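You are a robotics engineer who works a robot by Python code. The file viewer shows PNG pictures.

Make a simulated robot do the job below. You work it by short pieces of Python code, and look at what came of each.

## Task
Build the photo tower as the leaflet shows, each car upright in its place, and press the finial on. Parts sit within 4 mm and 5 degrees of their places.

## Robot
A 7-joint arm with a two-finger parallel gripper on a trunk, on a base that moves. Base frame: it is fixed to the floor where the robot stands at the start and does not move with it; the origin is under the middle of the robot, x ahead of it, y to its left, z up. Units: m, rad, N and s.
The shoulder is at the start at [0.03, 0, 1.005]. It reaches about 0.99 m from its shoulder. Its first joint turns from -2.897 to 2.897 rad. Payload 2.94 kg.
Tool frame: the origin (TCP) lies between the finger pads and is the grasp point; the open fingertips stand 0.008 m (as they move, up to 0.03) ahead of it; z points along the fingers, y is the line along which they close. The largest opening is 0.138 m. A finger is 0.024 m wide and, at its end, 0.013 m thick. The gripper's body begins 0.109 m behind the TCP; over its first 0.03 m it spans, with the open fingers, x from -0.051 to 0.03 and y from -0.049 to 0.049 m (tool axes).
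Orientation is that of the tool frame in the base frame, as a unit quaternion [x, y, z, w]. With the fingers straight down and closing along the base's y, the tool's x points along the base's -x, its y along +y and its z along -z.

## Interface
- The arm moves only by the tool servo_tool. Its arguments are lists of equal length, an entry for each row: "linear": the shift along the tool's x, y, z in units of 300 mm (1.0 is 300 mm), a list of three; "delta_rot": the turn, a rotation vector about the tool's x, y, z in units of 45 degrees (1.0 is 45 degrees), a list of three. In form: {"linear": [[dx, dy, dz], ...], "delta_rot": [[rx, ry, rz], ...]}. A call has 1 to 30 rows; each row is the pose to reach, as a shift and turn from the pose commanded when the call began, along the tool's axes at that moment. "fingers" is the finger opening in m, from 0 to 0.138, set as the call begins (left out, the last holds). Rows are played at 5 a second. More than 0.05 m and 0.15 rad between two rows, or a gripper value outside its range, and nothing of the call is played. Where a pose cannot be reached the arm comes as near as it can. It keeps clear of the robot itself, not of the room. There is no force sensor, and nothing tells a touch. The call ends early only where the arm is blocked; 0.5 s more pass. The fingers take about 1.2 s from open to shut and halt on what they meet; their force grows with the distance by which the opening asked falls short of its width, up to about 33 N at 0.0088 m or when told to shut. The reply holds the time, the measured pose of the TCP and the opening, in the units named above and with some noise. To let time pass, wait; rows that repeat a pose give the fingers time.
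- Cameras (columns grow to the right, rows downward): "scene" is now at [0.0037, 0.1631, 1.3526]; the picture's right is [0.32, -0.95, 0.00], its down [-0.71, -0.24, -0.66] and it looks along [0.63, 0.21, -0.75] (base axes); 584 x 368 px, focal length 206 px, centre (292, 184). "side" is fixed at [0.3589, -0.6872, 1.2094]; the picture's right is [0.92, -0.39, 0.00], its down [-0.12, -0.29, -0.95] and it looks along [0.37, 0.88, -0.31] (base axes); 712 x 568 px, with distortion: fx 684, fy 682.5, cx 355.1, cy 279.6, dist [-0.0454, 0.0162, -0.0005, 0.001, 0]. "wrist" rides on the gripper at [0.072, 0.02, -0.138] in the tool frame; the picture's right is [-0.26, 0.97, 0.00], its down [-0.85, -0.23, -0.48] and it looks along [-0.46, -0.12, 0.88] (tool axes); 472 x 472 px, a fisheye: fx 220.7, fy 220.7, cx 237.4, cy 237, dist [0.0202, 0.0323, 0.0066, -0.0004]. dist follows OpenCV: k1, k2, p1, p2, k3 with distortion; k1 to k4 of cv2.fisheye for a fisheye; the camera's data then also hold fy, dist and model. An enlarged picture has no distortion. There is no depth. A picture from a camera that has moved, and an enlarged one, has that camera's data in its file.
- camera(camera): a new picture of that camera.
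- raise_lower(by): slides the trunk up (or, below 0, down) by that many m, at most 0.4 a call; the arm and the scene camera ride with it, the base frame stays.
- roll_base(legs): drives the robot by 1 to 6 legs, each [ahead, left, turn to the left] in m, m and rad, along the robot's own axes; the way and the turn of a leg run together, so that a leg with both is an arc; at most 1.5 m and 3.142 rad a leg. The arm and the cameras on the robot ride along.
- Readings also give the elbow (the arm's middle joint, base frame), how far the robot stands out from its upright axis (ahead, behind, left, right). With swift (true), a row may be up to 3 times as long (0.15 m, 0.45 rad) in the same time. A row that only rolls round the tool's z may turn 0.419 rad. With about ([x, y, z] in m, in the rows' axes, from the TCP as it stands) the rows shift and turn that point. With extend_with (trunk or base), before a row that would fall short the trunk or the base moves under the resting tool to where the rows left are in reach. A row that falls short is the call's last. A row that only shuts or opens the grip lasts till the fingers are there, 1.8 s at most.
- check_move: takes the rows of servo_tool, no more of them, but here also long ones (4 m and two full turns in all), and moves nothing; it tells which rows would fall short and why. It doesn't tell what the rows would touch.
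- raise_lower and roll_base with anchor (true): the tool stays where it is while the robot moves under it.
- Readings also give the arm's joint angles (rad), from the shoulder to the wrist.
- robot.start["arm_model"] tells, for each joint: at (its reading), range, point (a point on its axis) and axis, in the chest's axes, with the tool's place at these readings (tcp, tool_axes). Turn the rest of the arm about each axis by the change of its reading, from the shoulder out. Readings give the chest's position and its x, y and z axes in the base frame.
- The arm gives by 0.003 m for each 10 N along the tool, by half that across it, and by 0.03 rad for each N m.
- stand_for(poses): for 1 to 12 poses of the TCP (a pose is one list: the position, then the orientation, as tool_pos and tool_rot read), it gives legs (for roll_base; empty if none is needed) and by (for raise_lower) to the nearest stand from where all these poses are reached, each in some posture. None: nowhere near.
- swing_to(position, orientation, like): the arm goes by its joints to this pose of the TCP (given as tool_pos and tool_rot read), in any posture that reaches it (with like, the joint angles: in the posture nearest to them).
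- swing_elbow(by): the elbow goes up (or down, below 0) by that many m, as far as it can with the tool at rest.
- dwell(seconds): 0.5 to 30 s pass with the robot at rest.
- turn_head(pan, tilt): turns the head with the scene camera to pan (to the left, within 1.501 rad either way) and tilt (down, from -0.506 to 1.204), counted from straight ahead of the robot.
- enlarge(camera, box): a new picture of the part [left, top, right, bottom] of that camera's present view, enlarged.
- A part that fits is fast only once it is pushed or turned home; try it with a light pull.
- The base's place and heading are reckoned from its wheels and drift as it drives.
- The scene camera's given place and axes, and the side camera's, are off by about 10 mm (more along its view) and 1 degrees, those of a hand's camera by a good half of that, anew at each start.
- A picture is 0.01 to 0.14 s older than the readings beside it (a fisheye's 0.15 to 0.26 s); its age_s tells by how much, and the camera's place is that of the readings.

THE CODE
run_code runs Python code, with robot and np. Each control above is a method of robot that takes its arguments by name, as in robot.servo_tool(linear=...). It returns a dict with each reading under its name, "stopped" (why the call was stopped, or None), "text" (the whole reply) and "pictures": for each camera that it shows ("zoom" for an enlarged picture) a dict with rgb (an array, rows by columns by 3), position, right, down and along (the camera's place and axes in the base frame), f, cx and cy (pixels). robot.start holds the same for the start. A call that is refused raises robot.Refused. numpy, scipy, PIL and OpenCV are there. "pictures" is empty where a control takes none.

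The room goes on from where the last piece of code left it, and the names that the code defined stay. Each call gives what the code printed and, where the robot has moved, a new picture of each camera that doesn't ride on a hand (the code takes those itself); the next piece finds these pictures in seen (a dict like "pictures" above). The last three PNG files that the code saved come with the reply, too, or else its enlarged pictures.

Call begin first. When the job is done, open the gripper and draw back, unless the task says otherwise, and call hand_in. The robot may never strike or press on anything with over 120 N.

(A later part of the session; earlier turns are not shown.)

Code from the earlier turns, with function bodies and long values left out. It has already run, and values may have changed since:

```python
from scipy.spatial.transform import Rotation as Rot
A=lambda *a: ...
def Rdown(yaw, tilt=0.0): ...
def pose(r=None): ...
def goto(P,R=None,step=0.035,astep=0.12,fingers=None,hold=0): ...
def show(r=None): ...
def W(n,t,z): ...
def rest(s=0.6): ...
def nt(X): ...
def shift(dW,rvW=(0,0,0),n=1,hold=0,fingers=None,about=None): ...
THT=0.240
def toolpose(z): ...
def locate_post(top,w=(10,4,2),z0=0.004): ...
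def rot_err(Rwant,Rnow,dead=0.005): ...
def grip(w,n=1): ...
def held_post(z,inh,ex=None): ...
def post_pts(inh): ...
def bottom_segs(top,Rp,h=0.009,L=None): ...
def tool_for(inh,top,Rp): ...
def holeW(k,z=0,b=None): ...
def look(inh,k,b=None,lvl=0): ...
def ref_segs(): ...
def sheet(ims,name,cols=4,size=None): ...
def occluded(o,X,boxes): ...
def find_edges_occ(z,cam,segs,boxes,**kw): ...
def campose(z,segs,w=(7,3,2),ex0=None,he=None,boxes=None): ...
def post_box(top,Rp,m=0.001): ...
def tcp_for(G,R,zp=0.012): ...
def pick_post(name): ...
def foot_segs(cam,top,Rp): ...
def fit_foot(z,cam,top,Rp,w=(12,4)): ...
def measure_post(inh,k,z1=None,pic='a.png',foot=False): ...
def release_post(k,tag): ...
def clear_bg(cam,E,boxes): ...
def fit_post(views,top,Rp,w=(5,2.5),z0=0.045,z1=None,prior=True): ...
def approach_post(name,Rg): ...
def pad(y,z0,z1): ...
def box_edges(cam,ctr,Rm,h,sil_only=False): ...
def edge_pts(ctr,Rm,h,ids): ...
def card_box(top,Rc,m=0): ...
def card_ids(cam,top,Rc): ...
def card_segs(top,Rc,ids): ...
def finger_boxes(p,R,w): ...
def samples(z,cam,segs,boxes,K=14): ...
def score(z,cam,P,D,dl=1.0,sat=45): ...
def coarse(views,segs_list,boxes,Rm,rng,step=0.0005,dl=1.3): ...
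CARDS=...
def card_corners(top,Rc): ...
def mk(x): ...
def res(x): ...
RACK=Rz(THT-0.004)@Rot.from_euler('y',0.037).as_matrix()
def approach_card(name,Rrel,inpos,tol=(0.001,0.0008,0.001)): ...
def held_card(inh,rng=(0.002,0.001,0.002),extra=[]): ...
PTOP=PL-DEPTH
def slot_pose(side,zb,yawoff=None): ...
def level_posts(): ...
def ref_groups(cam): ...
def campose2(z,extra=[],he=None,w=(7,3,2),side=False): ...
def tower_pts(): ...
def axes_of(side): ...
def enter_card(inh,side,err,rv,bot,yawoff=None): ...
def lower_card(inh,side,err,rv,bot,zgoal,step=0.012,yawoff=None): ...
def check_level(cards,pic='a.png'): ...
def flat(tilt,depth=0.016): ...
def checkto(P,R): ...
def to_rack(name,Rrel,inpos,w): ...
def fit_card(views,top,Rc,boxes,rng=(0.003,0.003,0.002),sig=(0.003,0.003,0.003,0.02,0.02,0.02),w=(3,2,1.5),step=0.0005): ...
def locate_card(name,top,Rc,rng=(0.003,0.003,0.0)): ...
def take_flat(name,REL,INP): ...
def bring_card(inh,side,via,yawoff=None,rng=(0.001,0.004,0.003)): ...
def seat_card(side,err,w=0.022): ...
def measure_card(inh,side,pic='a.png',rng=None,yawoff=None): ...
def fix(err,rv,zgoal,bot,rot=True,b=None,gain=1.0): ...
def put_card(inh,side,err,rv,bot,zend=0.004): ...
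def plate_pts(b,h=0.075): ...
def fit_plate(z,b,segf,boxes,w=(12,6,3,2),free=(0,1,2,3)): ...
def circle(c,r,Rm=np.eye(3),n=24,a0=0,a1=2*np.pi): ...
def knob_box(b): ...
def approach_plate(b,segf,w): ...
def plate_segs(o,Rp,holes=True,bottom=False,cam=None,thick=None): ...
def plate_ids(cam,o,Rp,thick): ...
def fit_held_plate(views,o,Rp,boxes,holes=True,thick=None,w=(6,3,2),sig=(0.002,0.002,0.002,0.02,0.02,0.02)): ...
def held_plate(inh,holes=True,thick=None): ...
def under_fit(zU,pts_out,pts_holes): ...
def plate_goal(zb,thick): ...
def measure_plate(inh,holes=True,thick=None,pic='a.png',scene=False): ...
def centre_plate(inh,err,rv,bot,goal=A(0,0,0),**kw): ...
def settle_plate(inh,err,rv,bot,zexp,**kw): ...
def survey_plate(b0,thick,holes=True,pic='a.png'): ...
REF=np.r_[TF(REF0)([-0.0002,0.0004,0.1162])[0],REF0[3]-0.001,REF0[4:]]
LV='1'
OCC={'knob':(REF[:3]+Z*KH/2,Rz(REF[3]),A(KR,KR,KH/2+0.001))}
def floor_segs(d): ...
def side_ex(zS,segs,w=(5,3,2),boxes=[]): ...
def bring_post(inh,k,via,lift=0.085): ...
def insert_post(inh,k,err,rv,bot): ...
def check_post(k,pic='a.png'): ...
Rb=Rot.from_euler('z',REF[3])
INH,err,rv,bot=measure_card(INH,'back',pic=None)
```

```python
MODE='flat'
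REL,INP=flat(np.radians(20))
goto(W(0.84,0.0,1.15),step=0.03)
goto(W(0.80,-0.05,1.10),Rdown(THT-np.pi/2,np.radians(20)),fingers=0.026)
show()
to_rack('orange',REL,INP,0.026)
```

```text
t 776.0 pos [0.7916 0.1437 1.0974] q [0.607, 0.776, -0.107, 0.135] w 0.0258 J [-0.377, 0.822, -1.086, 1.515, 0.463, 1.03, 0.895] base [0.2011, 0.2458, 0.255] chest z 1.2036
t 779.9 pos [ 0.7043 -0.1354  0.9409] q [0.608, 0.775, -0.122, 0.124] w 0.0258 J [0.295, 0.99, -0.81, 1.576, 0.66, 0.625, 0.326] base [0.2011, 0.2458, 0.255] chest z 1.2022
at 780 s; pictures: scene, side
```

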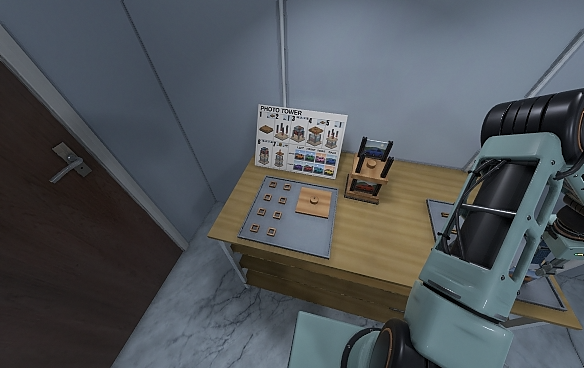

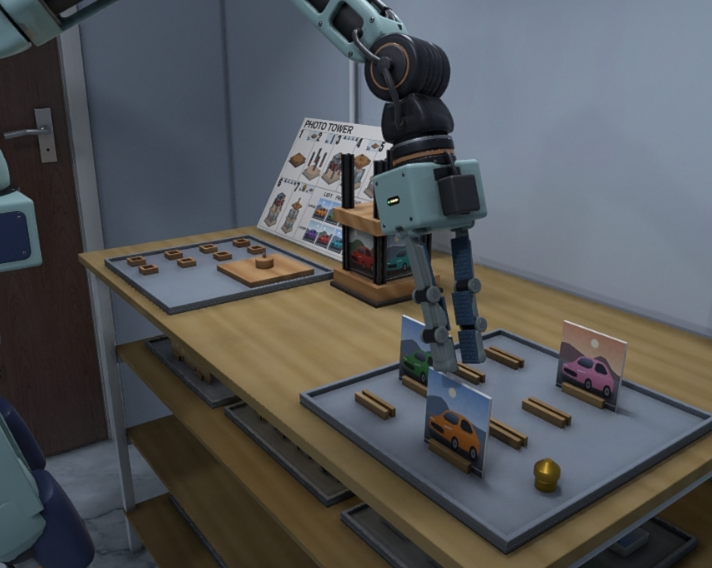

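```python
INH=take_flat('orange',REL,INP)
Pw,Rw=tool_for(INH,*slot_pose('left',PTOP+0.015))
print(nt(Pw),Rw.as_quat()); print(checkto(Pw+[0,0,0.015],Rw))
```

```text
card orange [ 0.6503 -0.308   0.8985] rot [-0.  34.1 -9.3] fit 0.49
 card orange [ 0.6511 -0.308   0.8984] rot [-0.  40.6 -9.9] fit 0.35
err [ 0.83  0.5  -1.21] [-4.3  5.7 -8. ]
 card orange [ 0.6525 -0.308   0.8984] rot [ 0.  43.7 -9.1] fit 0.36
err [-0.32 -0.56 -0.11] [-1.2  8.1 -6. ]
width 0.004
in hand [-5.9576  1.2338  0.2769] [0.  1.4 3. ] 0.2463379523721203
[0.9477 0.2273 1.1515] [-0.0956  0.9801  0.0217  0.1728]
every row is in reach
at 788 s; pictures: scene, side, b.png
```

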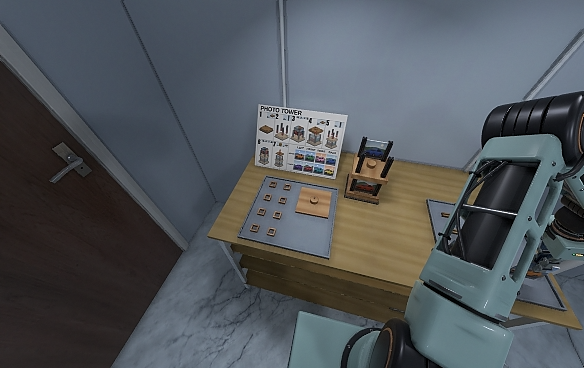

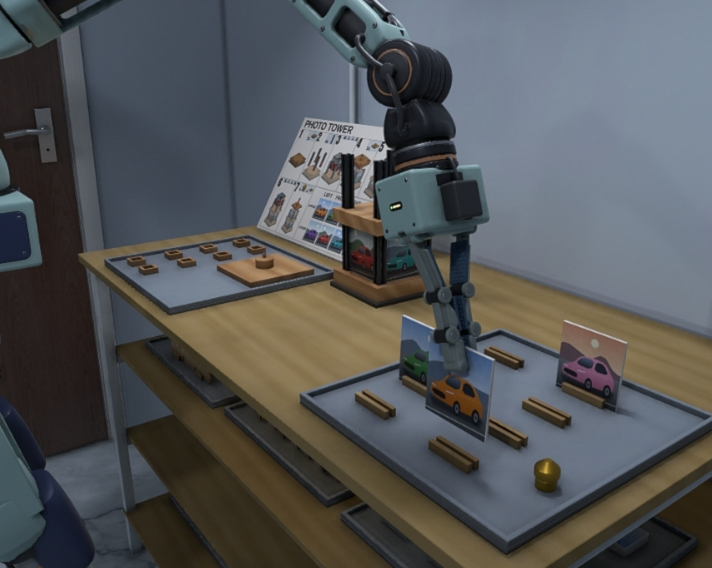

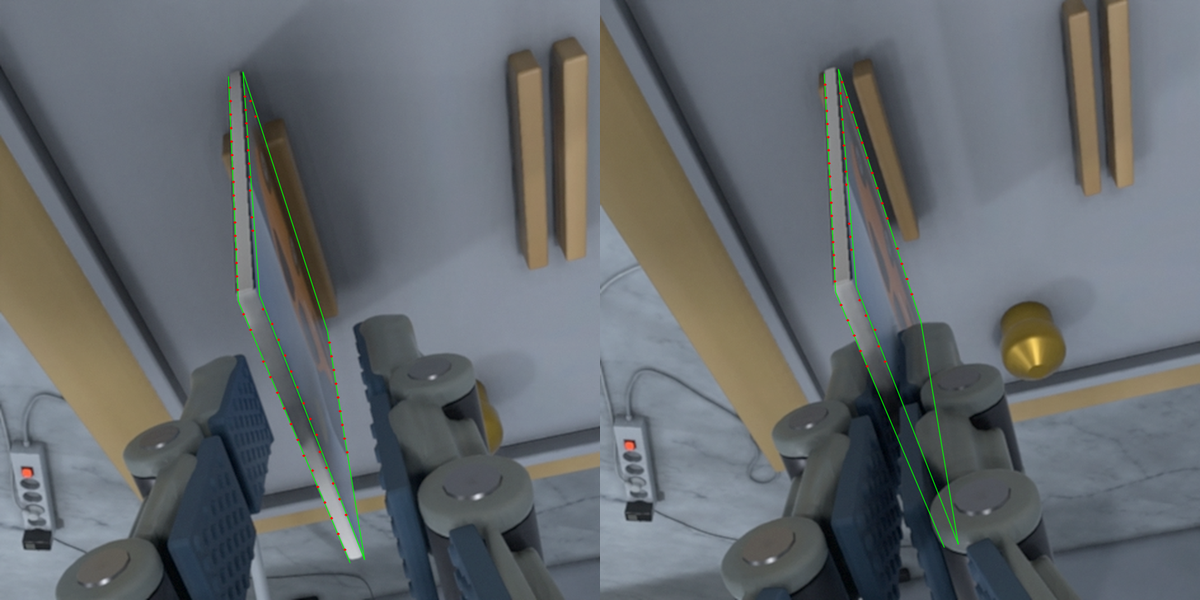

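```python
INH,err,rv,bot=bring_card(INH,'left',[W(0.79,-0.03,1.18)])
```

```text
t 796.4 pos [0.8633 0.4498 1.1505] q [-0.093, 0.981, 0.023, 0.169] w 0.004 J [-0.328, 0.632, -0.445, 1.288, 0.307, 0.935, -0.065] base [0.2011, 0.2458, 0.255] chest z 1.2021
 bottom mm [ -2.53   1.15 110.49] rot [10.1  7.9 -3.8] fit 0.19 0.1 0.24 81 slip [-0.7 -0.4  0.9]
 bottom mm [ -2.57   1.1  110.47] rot [ 9.9  8.5 -3.6] fit 0.19 0.1 0.22 81 slip [-0. -0.  0.]
at 796 s; pictures: scene, side, a.png
```

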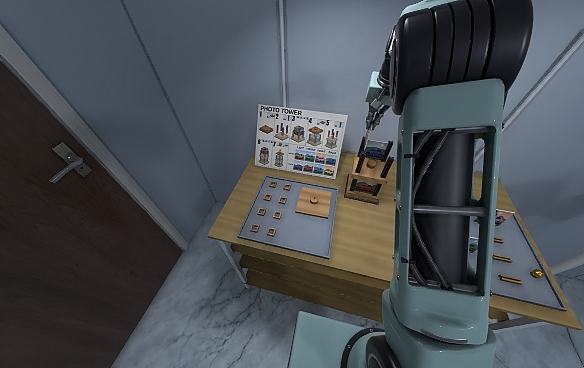

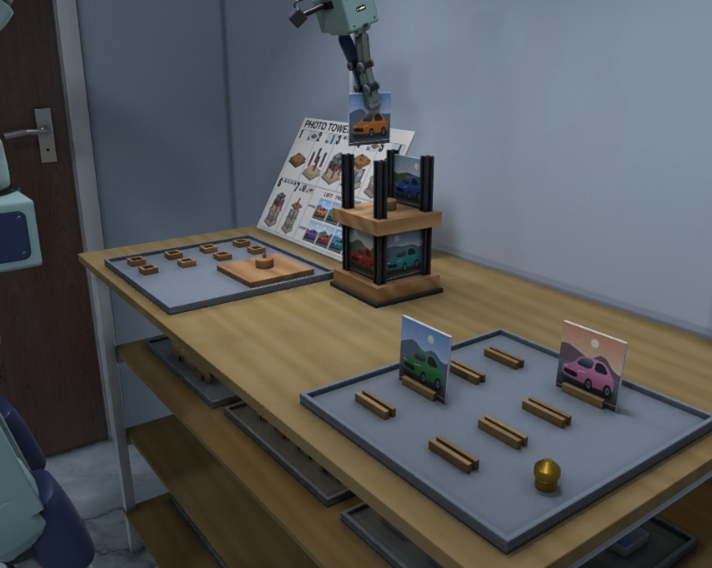

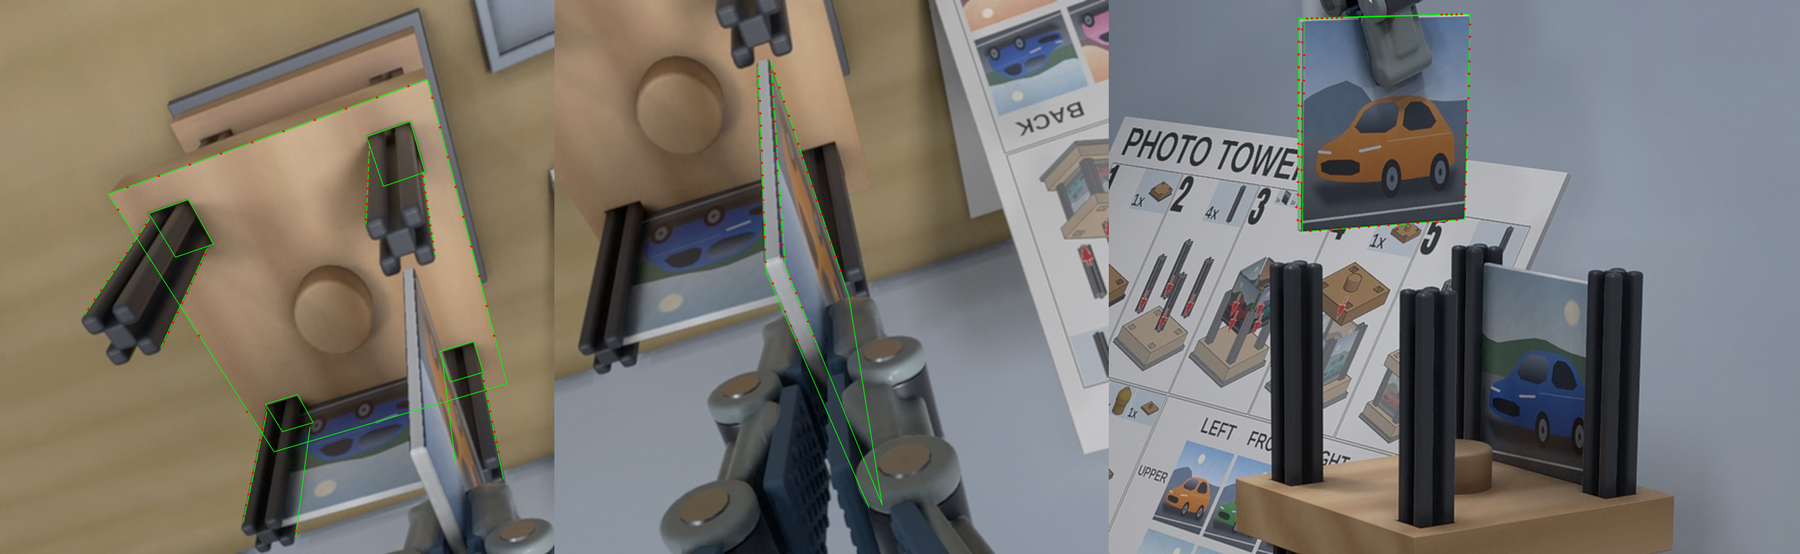

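```python
INH,err,rv,bot=put_card(INH,'left',err,rv,bot)
show()
```

```text
bottom mm [ -0.77   0.34 103.57] rot [-2.7  3.8 -4.3] fit 0.27 0.11 0.22 81 slip [ 0.  -0.  -0.2]
 bottom mm [-0.45 -0.02 99.3 ] rot [-2.2  3.  -3.4] fit 0.24 0.1 0.21 82 slip [ 0.  -0.   0.2]
 bottom mm [-1.37 -0.34 93.09] rot [ -1.7   2.6 -10.1] fit 0.21 0.16 0.33 79 slip [ 0.  -0.4  0.5]
 bottom mm [-1.87  0.16 83.34] rot [  0.1   0.8 -12.9] fit 0.3 0.17 0.34 79 slip [-0.  -0.2  0. ]
 bottom mm [-0.15  0.01 77.86] rot [-0.1  5.5 -2.5] fit 0.29 0.11 0.21 77 slip [ 0.2  0.5 -0.4]
 bottom mm [ 0.29 -0.28 62.27] rot [-0.   5.4 -2.1] fit 0.26 0.12 0.22 77 slip [-0.  -0.  -0.1]
 bottom mm [-0.12 -0.75 47.68] rot [-15.3   0.2  -7.1] fit 0.24 0.19 0.5 72 slip [-0.1 -0.  -0. ]
 bottom mm [-0.29 -0.25 32.41] rot [ 1.3  6.9 -0.5] fit 0.19 0.12 0.24 75 slip [0.5 0.1 0.6]
 bottom mm [-0.44 -0.22 17.75] rot [ 0.4  7.  -0.8] fit 0.19 0.15 0.21 72 slip [ 0.1 -0.   0.2]
 bottom mm [-0.66  0.07  2.29] rot [-2.2  5.7 -1.1] fit 0.23 0.13 0.2 71 slip [-0.1  0.1 -0.2]
t 813.9 pos [0.8657 0.4511 1.0414] q [-0.094, 0.98, 0.017, 0.173] w 0.004 J [-0.326, 0.747, -0.415, 1.421, 0.374, 0.693, -0.119] base [0.2011, 0.2458, 0.255] chest z 1.2027
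at 814 s; pictures: scene, side, a.png
```

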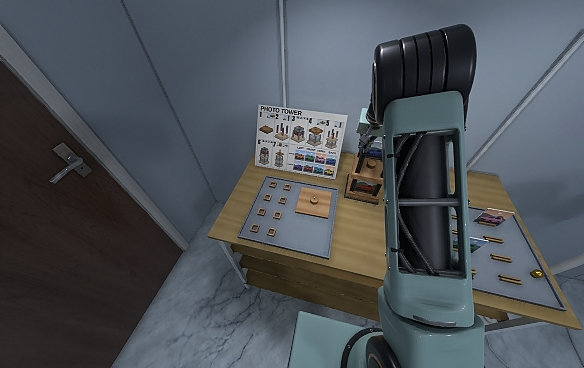

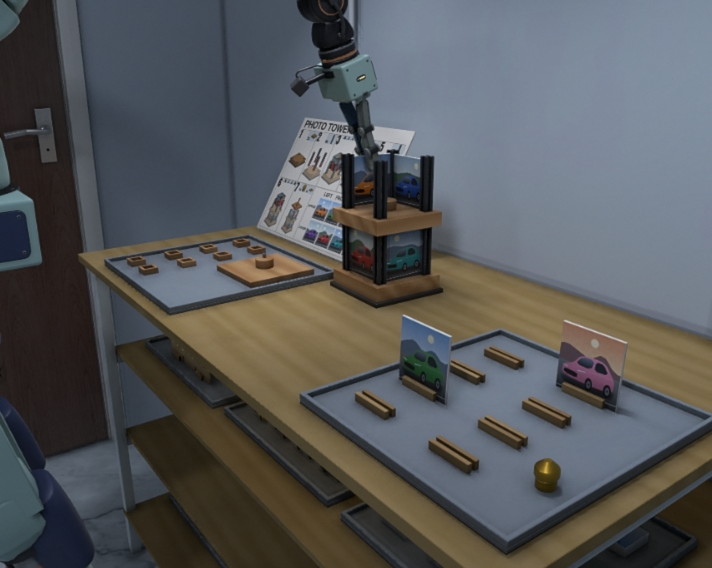

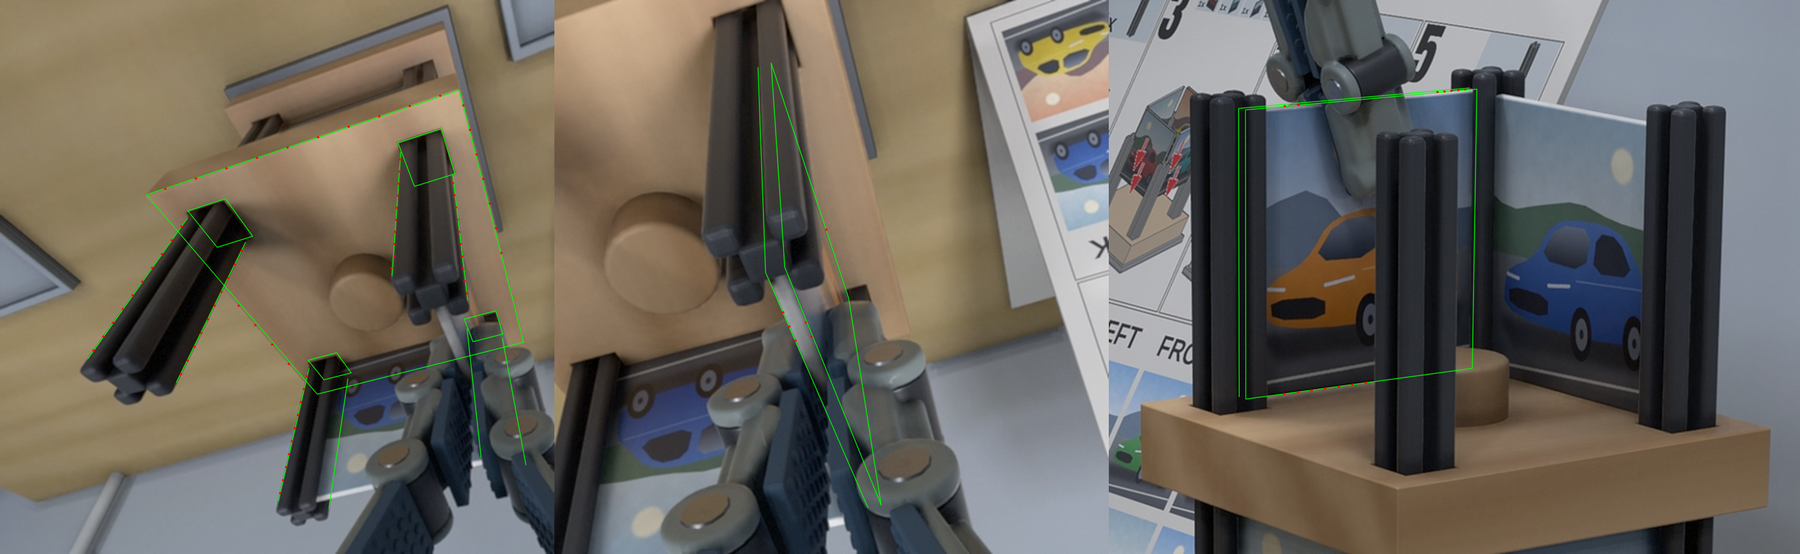

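```python
seat_card('left',err); check_level(['left','back'],'c.png'); show()
for deg in (20,26,32):
    REL,INP=flat(np.radians(deg))
    Rg=Rot.from_matrix(RACK)*REL; Pg=CARDS['pink']-Rg.apply(INP)
    wc=Pg-Rg.apply([0,0,0.272]); print(deg,np.linalg.norm(wc-W(0.282,0.19,1.203)), checkto(Pg,Rg))
```

```text
post FL1 top off mm [ 0.03 -0.1 ] [28, 27]
 post FR1 top off mm [-0.01  0.11] [28, 12]
 post BR1 top off mm [-0.24 -0.2 ] [14, 27]
 post BL1 top off mm [0.06 0.17] [9, 2]
 card left top off mm [-0.   -0.07  0.08] rot [ -0.1 -33.3  -1.6] 0.18
 card back top off mm [-0.69 -0.    0.35] rot [  0.6 -18.9   0.1] 0.29
t 819.3 pos [0.8647 0.4498 1.0996] q [-0.094, 0.98, 0.017, 0.173] w 0.022 J [-0.339, 0.679, -0.442, 1.365, 0.332, 0.815, -0.087] base [0.2011, 0.2458, 0.255] chest z 1.2027
20 0.7253289580239948 would fall short: row 12 (row 12: the arm is stretched; short by 0.021 m and 0.052 rad; no clear posture reaches the last pose from here; it does with the base 0.1 m ahead and 0.0 to the left; it does with the tool turned by [-0.14, -0.209, 0.07] rad about the base axes; with extend_with the robot looks for a place from which the rows are in reach)
26 0.71116611516259 every row is in reach
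32 0.6988999729830219 every row is in reach
at 819 s; pictures: scene, side, c.png
```

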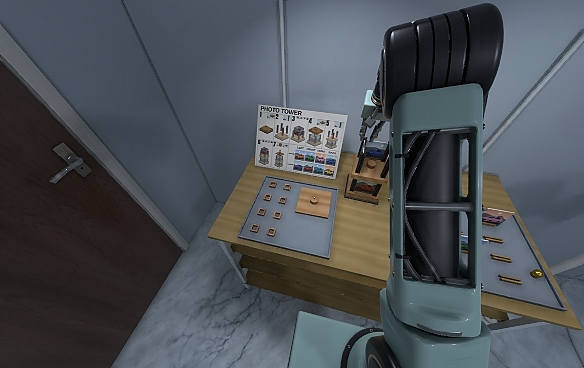

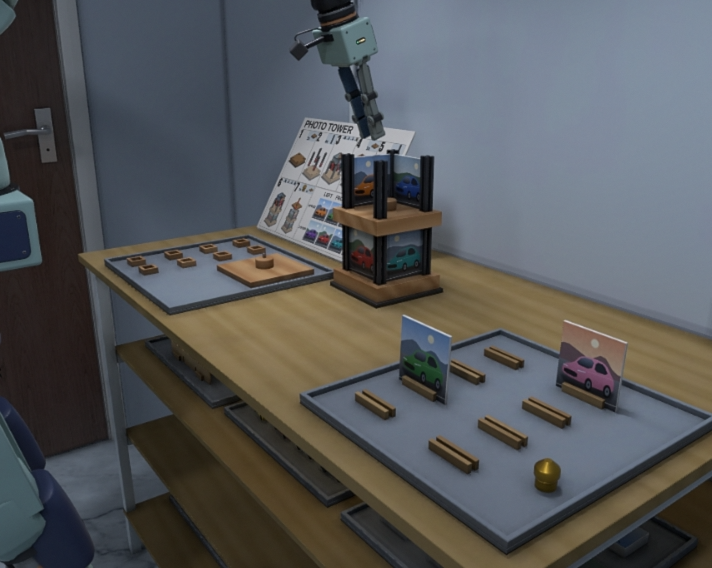

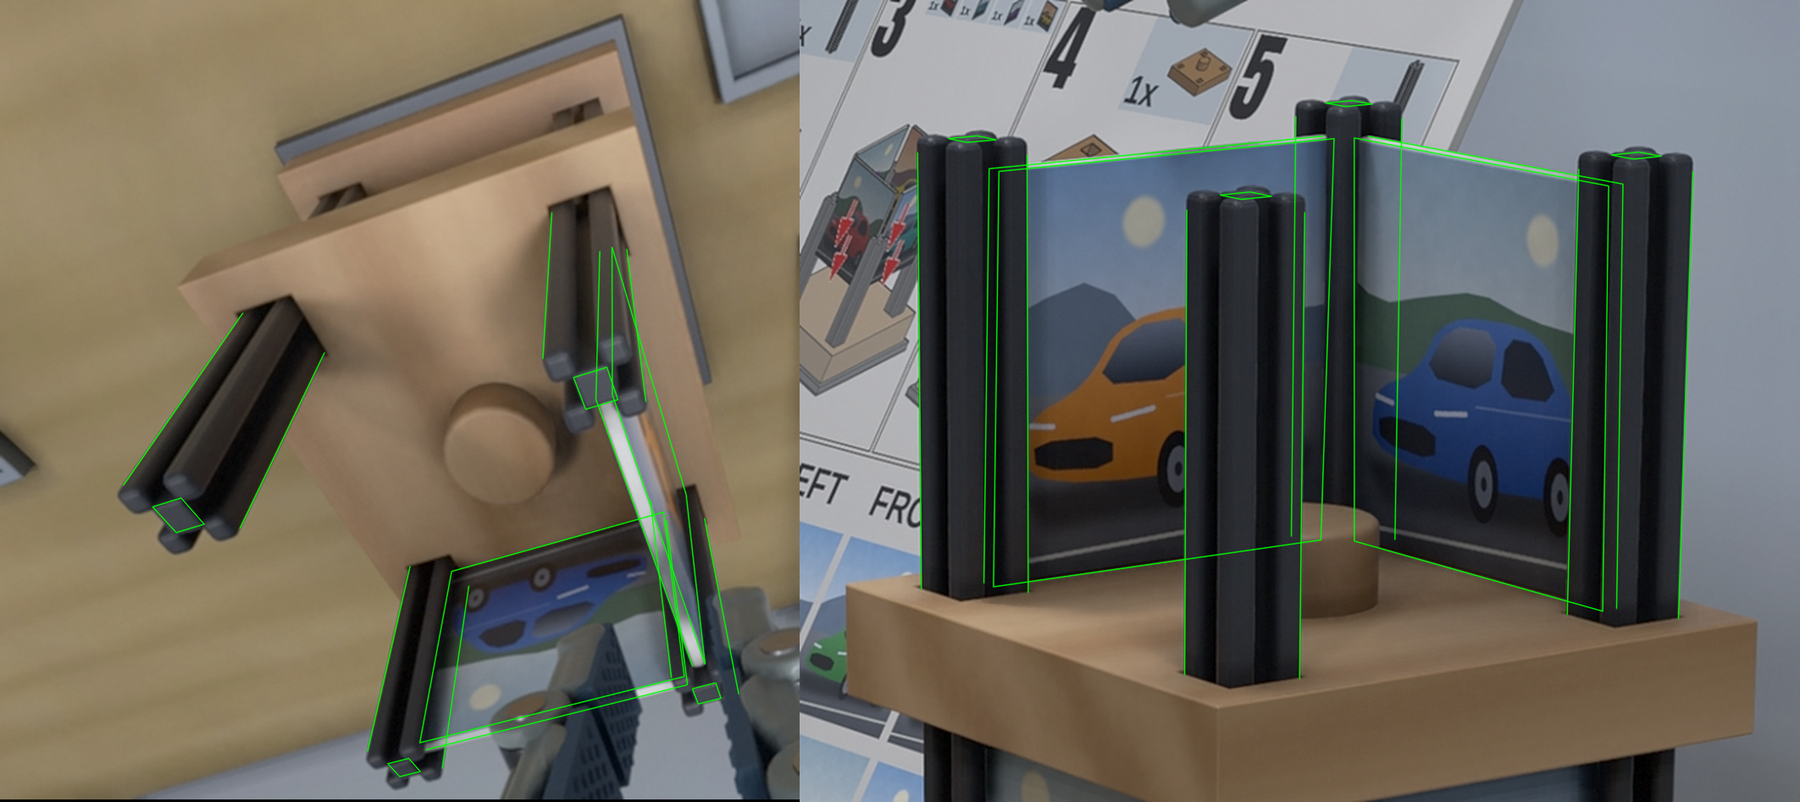

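```python
REL,INP=flat(np.radians(31))
goto(W(0.84,0.05,1.13),step=0.03)
goto(W(0.82,-0.10,1.08),Rdown(THT-np.pi/2,np.radians(31)),fingers=0.026)
Rg=Rot.from_matrix(RACK)*REL; Pg=CARDS['pink']-Rg.apply(INP)
print(checkto(Pg+[0,0,0.11],Rg))
to_rack('pink',REL,INP,0.026)
```

```text
every row is in reach
t 828.1 pos [ 0.9211 -0.0804  0.9421] q [0.595, 0.758, -0.18, 0.199] w 0.0261 J [0.312, 1.421, -0.892, 0.602, 0.429, 1.026, 0.995] base [0.2011, 0.2458, 0.255] chest z 1.202
at 828 s; pictures: scene, side
```

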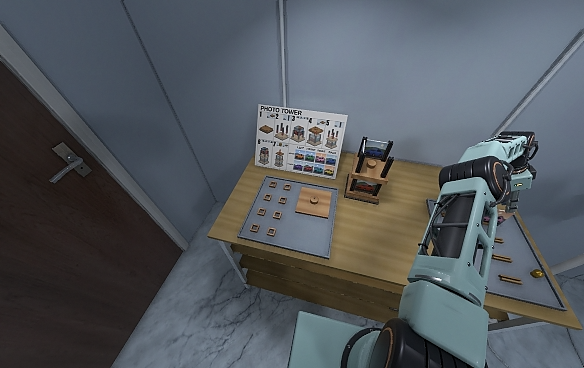

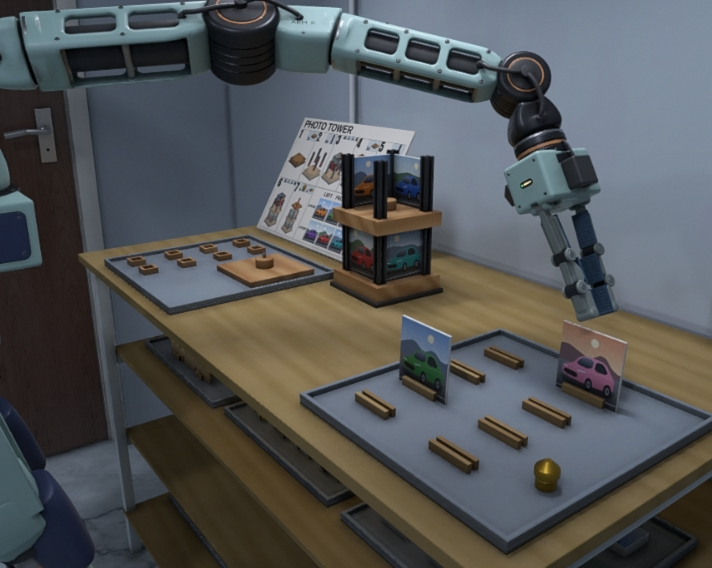

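```python
INH=take_flat('pink',REL,INP)
Pw,Rw=tool_for(INH,*slot_pose('right',PTOP+0.015))
print(nt(Pw),Rw.as_quat()); print(checkto(Pw+[0,0,0.015],Rw)); show()
```

```text
card pink [ 0.8774 -0.3098  0.8984] rot [ -0.   41.4 -10.2] fit 0.3
 card pink [ 0.8761 -0.3098  0.8984] rot [ 0.1 43.7 -6.1] fit 0.43
err [ 0.28  0.6  -1.08] [ 2.8 13.2 -1.4]
width 0.0039
in hand [-7.1674  1.178   1.8935] [ 0.  -4.8  1.1] 0.17787545313956876
[0.9412 0.1286 1.1512] [-0.0919  0.9584  0.0296  0.2684]
every row is in reach
t 835.1 pos [ 0.9258 -0.0827  0.936 ] q [0.591, 0.76, -0.181, 0.203] w 0.0039 J [0.323, 1.436, -0.88, 0.579, 0.412, 1.018, 1.004] base [0.2011, 0.2458, 0.255] chest z 1.202
at 835 s; pictures: scene, side, b.png
```

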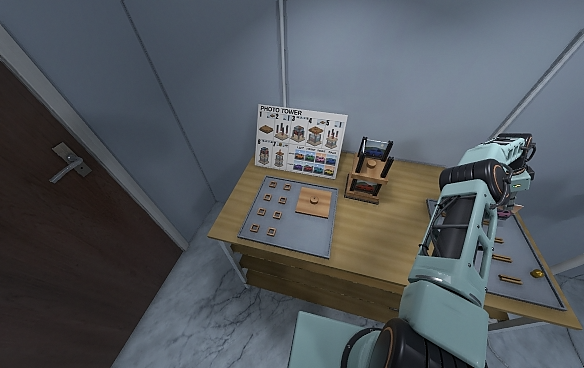

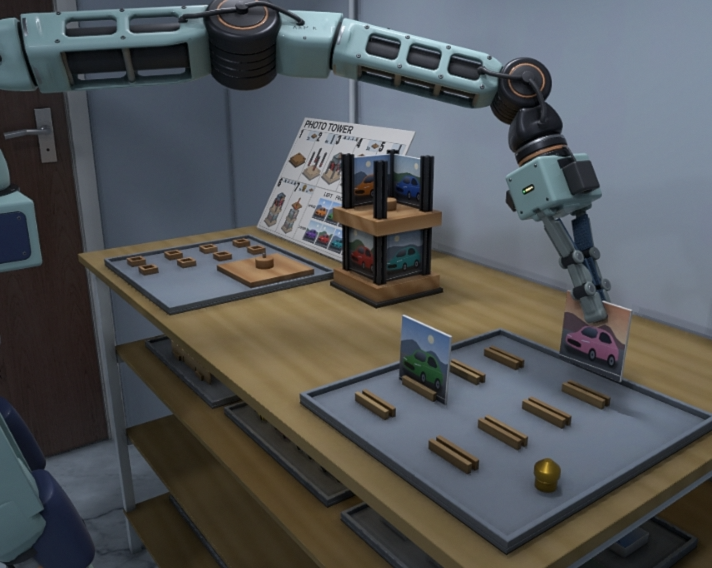

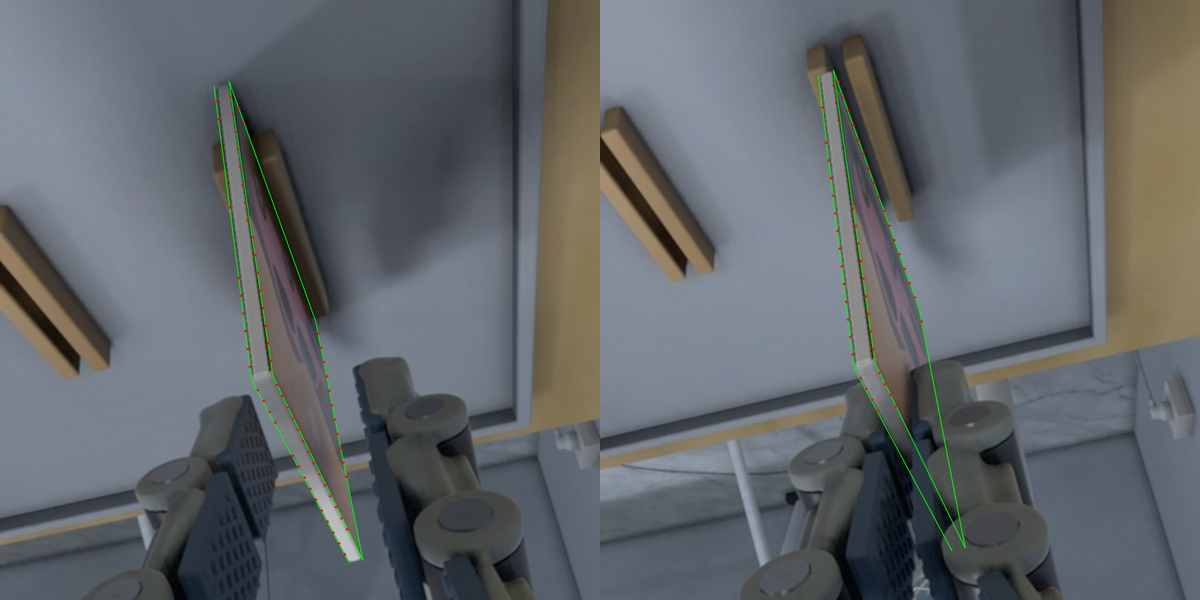

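```python
p,R=pose()
goto(p+[0,0,0.03]); 
goto(W(0.855,-0.27,1.03),step=0.025)
INH,err,rv,bot=bring_card(INH,'right',[W(0.83,-0.06,1.18)])
```

```text
t 844.9 pos [0.8826 0.3542 1.1491] q [-0.094, 0.96, 0.029, 0.264] w 0.0039 J [-0.073, 0.485, -0.264, 1.555, 0.29, 0.593, -0.262] base [0.2011, 0.2458, 0.255] chest z 1.2024
 bottom mm [ -0.2    0.8  110.96] rot [ 6.7 11.3  2. ] fit 0.15 0.14 0.25 60 slip [-0.2 -0.3  1.3]
 bottom mm [ -0.21   0.83 110.98] rot [ 6.8 11.5  1.6] fit 0.16 0.16 0.25 60 slip [ 0. -0.  0.]
at 845 s; pictures: scene, side, a.png
```

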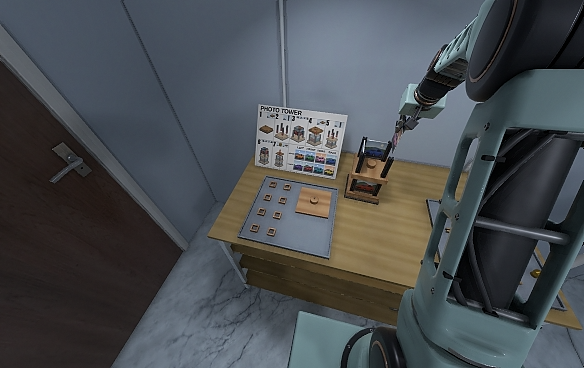

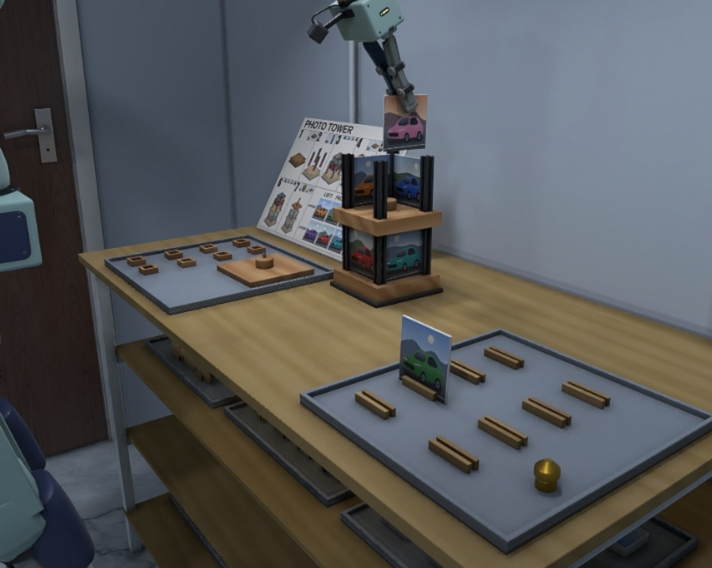

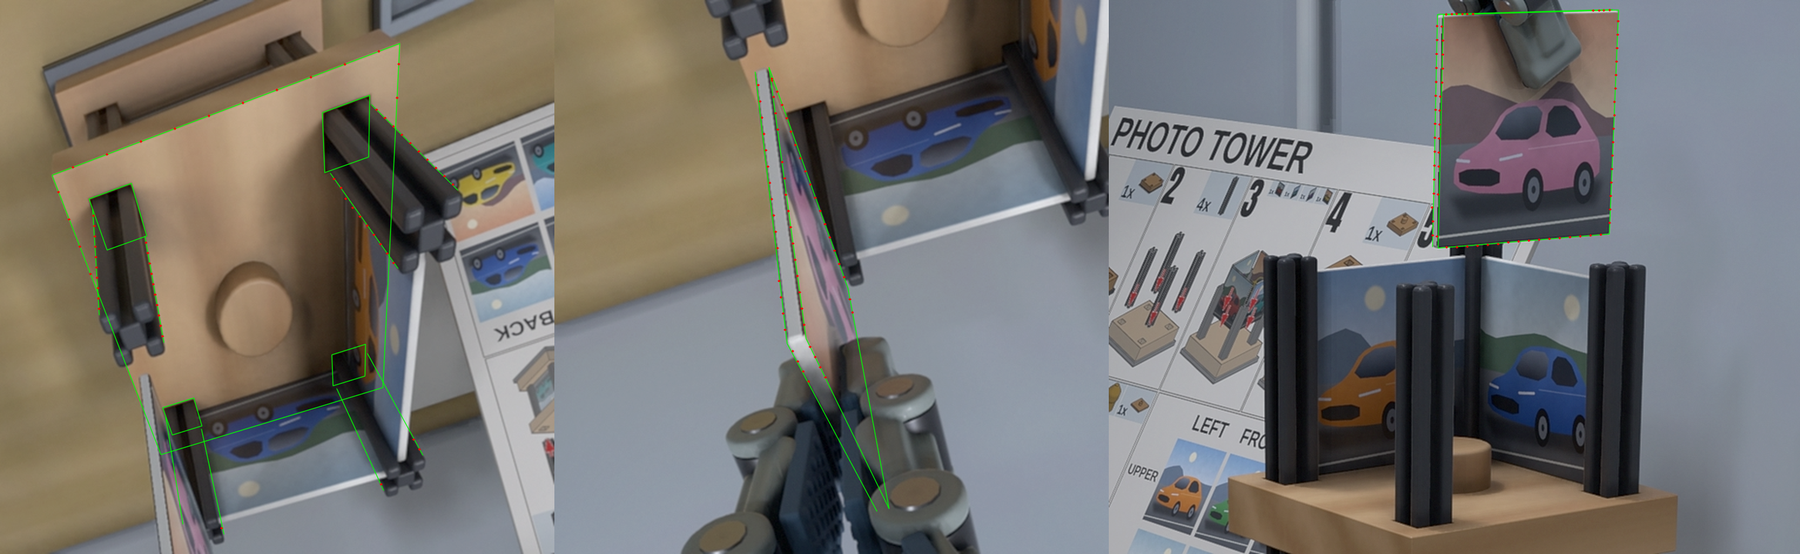

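```python
INH,err,rv,bot=put_card(INH,'right',err,rv,bot,zend=0.015)
show()
```

```text
bottom mm [  0.41  -0.49 103.49] rot [ 4.3 -3.3  1.2] fit 0.17 0.15 0.28 59 slip [-0. -0.  0.]
 bottom mm [ 0.38 -0.64 99.35] rot [ 3.  -3.   1.9] fit 0.15 0.15 0.23 58 slip [ 0.1  0.1 -0.1]
 bottom mm [-0.81  0.08 99.45] rot [ 2.6 -3.1  3.1] fit 0.14 0.16 0.2 59 slip [-0.2 -0.   0.2]
 bottom mm [-0.89  0.06 99.41] rot [ 2.8 -3.   2.9] fit 0.12 0.16 0.2 59 slip [ 0.   0.  -0.1]
 bottom mm [  0.08   0.43 100.37] rot [ 2.8 -2.   3.1] fit 0.17 0.16 0.19 58 slip [ 0.  0. -0.]
 bottom mm [-0.43  0.26 99.56] rot [ 2.5 -2.4  3.5] fit 0.13 0.16 0.23 58 slip [-0.   0.   0.1]
 bottom mm [-0.1  0.1 94.9] rot [ 3.4 -2.7  2.7] fit 0.15 0.17 0.24 58 slip [-0.1 -0.  -0. ]
 bottom mm [ 0.66  0.05 85.59] rot [ 3.3 -3.   2.2] fit 0.16 0.21 0.25 56 slip [ 0.3  0.  -0.2]
 bottom mm [-0.77  0.33 77.37] rot [ 7.  -7.3 -8.4] fit 0.15 0.18 0.31 57 slip [ 0.3 -0.4 -0.2]
 bottom mm [ 1.06 -0.4  61.26] rot [ 7.1 -6.  -8.3] fit 0.15 0.24 0.4 55 slip [0.5 0.1 0.2]
 bottom mm [ 0.04  0.65 47.73] rot [  9.4 -10.8  -7.2] fit 0.13 0.32 0.46 55 slip [-0.3 -0.1  0. ]
 bottom mm [ 0.52  0.64 31.22] rot [ 7.  -8.  -8.2] fit 0.14 0.24 0.39 52 slip [-0.1  0.  -0.1]
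 bottom mm [ 0.27  0.96 16.65] rot [ 15.7 -16.2  -4.8] fit 0.13 0.29 0.34 50 slip [-0.   0.1 -0.1]
 bottom mm [ 1.17  1.   14.67] rot [ 17.6 -17.4  -4.5] fit 0.13 0.23 0.37 50 slip [0.1 0.  0.1]
t 865.8 pos [0.8831 0.3561 1.0533] q [-0.094, 0.957, 0.027, 0.272] w 0.0039 J [-0.01, 0.599, -0.168, 1.672, 0.354, 0.342, -0.342] base [0.2011, 0.2458, 0.255] chest z 1.2024
at 866 s; pictures: scene, side, a.png
```

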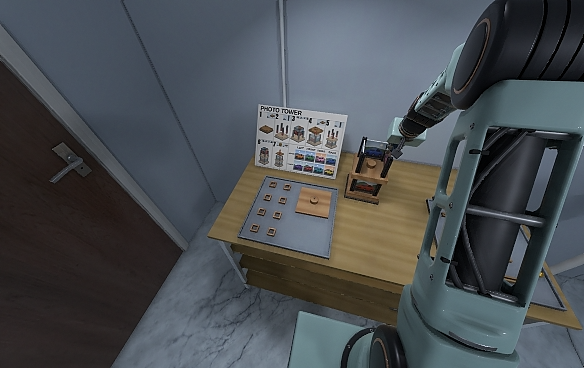

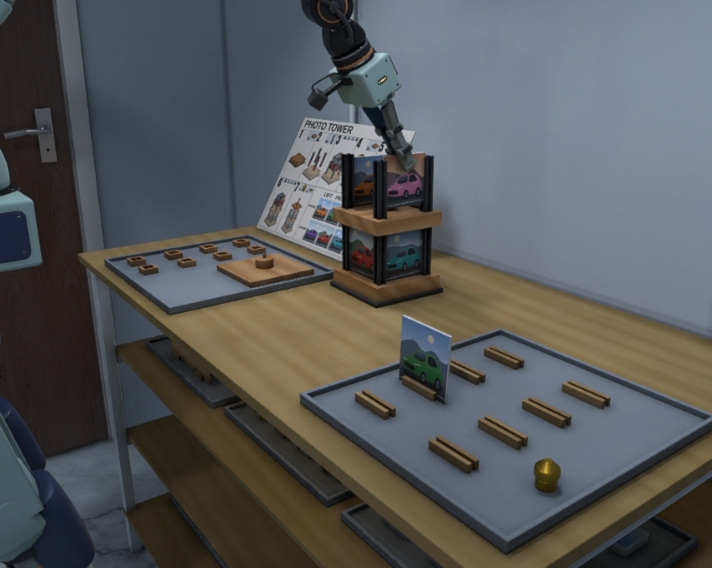

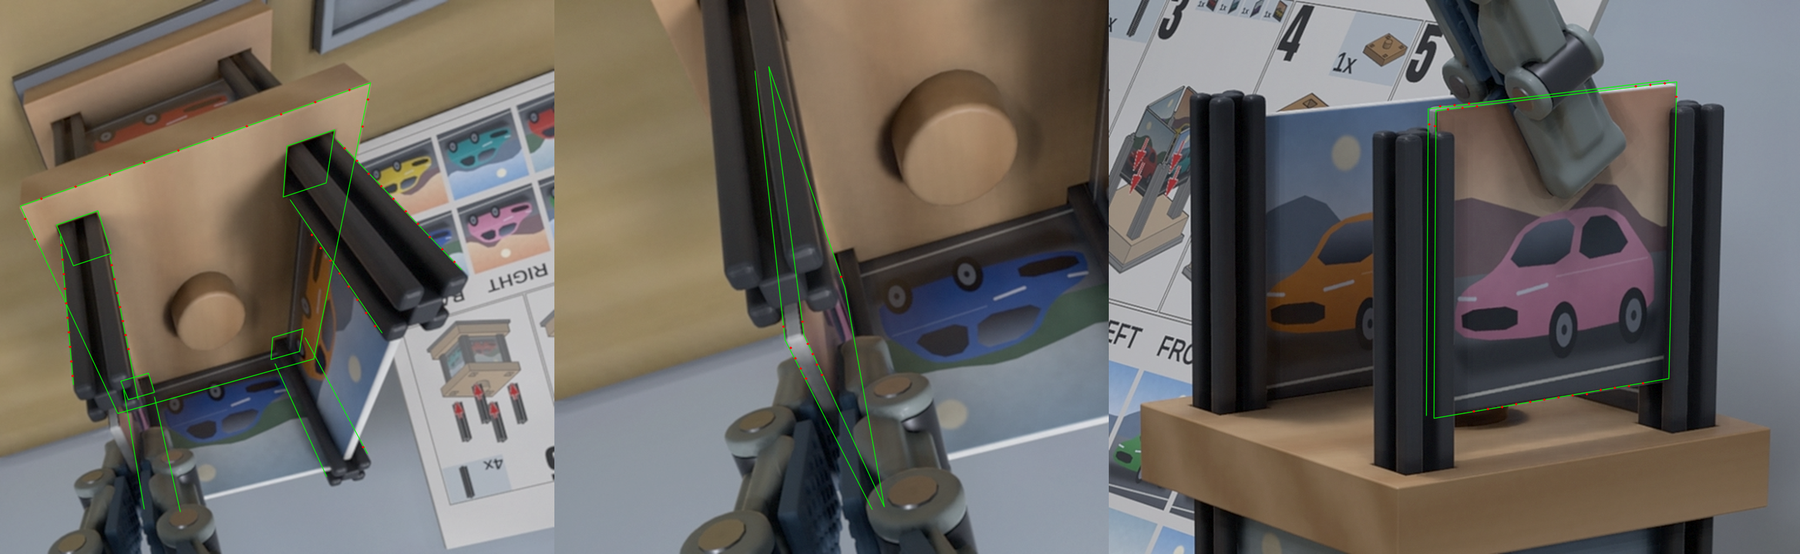

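```python
fix(err,rv*0.8,0.012,bot); rest(0.5); INH,err,rv,bot=measure_card(INH,'right',pic=None)
INH,err,rv,bot=lower_card(INH,'right',err,rv,bot,0.003,step=0.01)
show()
```

```text
bottom mm [ 1.12  0.63 12.39] rot [-0.4 -0.6 -5.5] fit 0.18 0.14 0.32 50 slip [-0.2  0.  -0.3]
 bottom mm [-0.36  0.33  3.4 ] rot [-2.8  1.5 -6.3] fit 0.18 0.26 0.51 51 slip [-0.   0.  -0.1]
t 868.6 pos [0.8821 0.3551 1.0427] q [-0.096, 0.959, 0.02, 0.266] w 0.0039 J [-0.028, 0.62, -0.183, 1.667, 0.342, 0.34, -0.328] base [0.2011, 0.2458, 0.255] chest z 1.2024
at 869 s; pictures: scene, side, a.png
```

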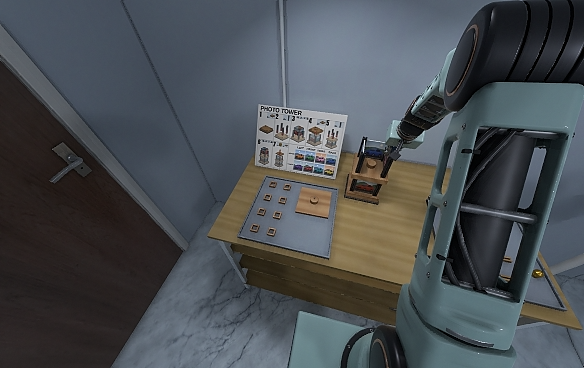

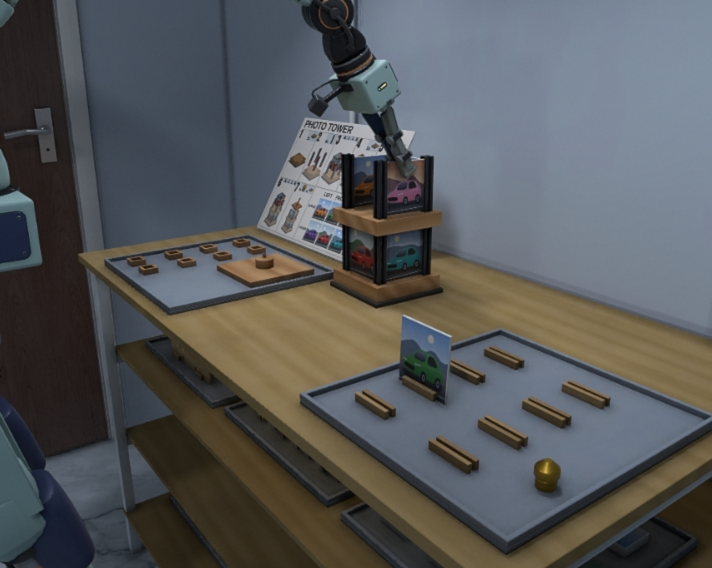

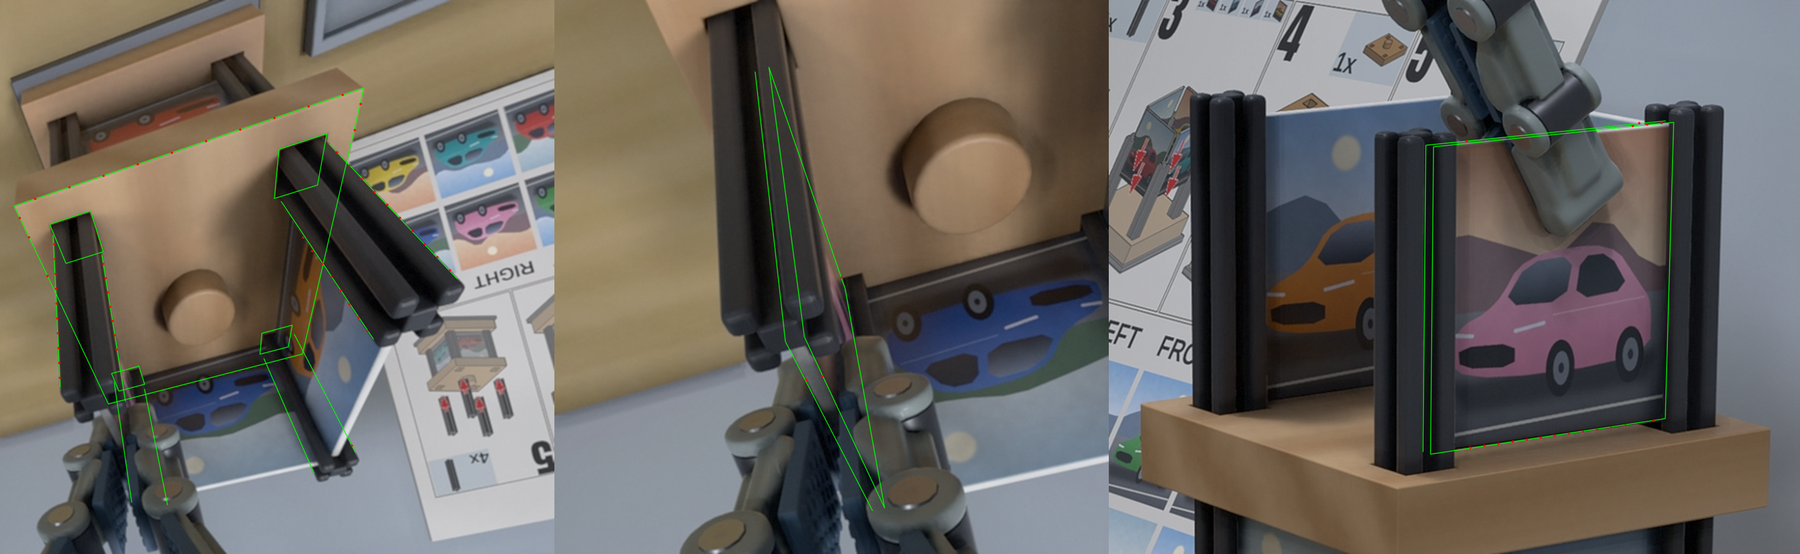

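```python
seat_card('right',err); check_level(['right'],'c.png'); show()
REL,INP=flat(np.radians(20))
goto(W(0.84,0.02,1.13),step=0.03)
goto(W(0.78,-0.08,1.08),Rdown(THT-np.pi/2,np.radians(20)),fingers=0.026)
to_rack('green',REL,INP,0.026)
```

```text
post FL1 top off mm [-0.04 -0.04] [27, 27]
 post FR1 top off mm [-0.04 -0.06] [28, 14]
 post BR1 top off mm [0.03 0.08] [7, 15]
 post BL1 top off mm [-0.21 -0.12] [4, 2]
 card right top off mm [0.   0.02 0.93] rot [-2.7 -3.8 -1.3] 0.22
t 874.0 pos [0.8828 0.3548 1.0998] q [-0.096, 0.959, 0.021, 0.266] w 0.0223 J [-0.065, 0.539, -0.237, 1.623, 0.298, 0.463, -0.279] base [0.2011, 0.2458, 0.255] chest z 1.2024
t 881.6 pos [0.7414 0.0113 0.9428] q [0.608, 0.775, -0.123, 0.125] w 0.026 J [0.04, 0.892, -0.716, 1.686, 0.38, 0.597, 0.782] base [0.2011, 0.2458, 0.255] chest z 1.2037
at 882 s; pictures: scene, side, c.png
```

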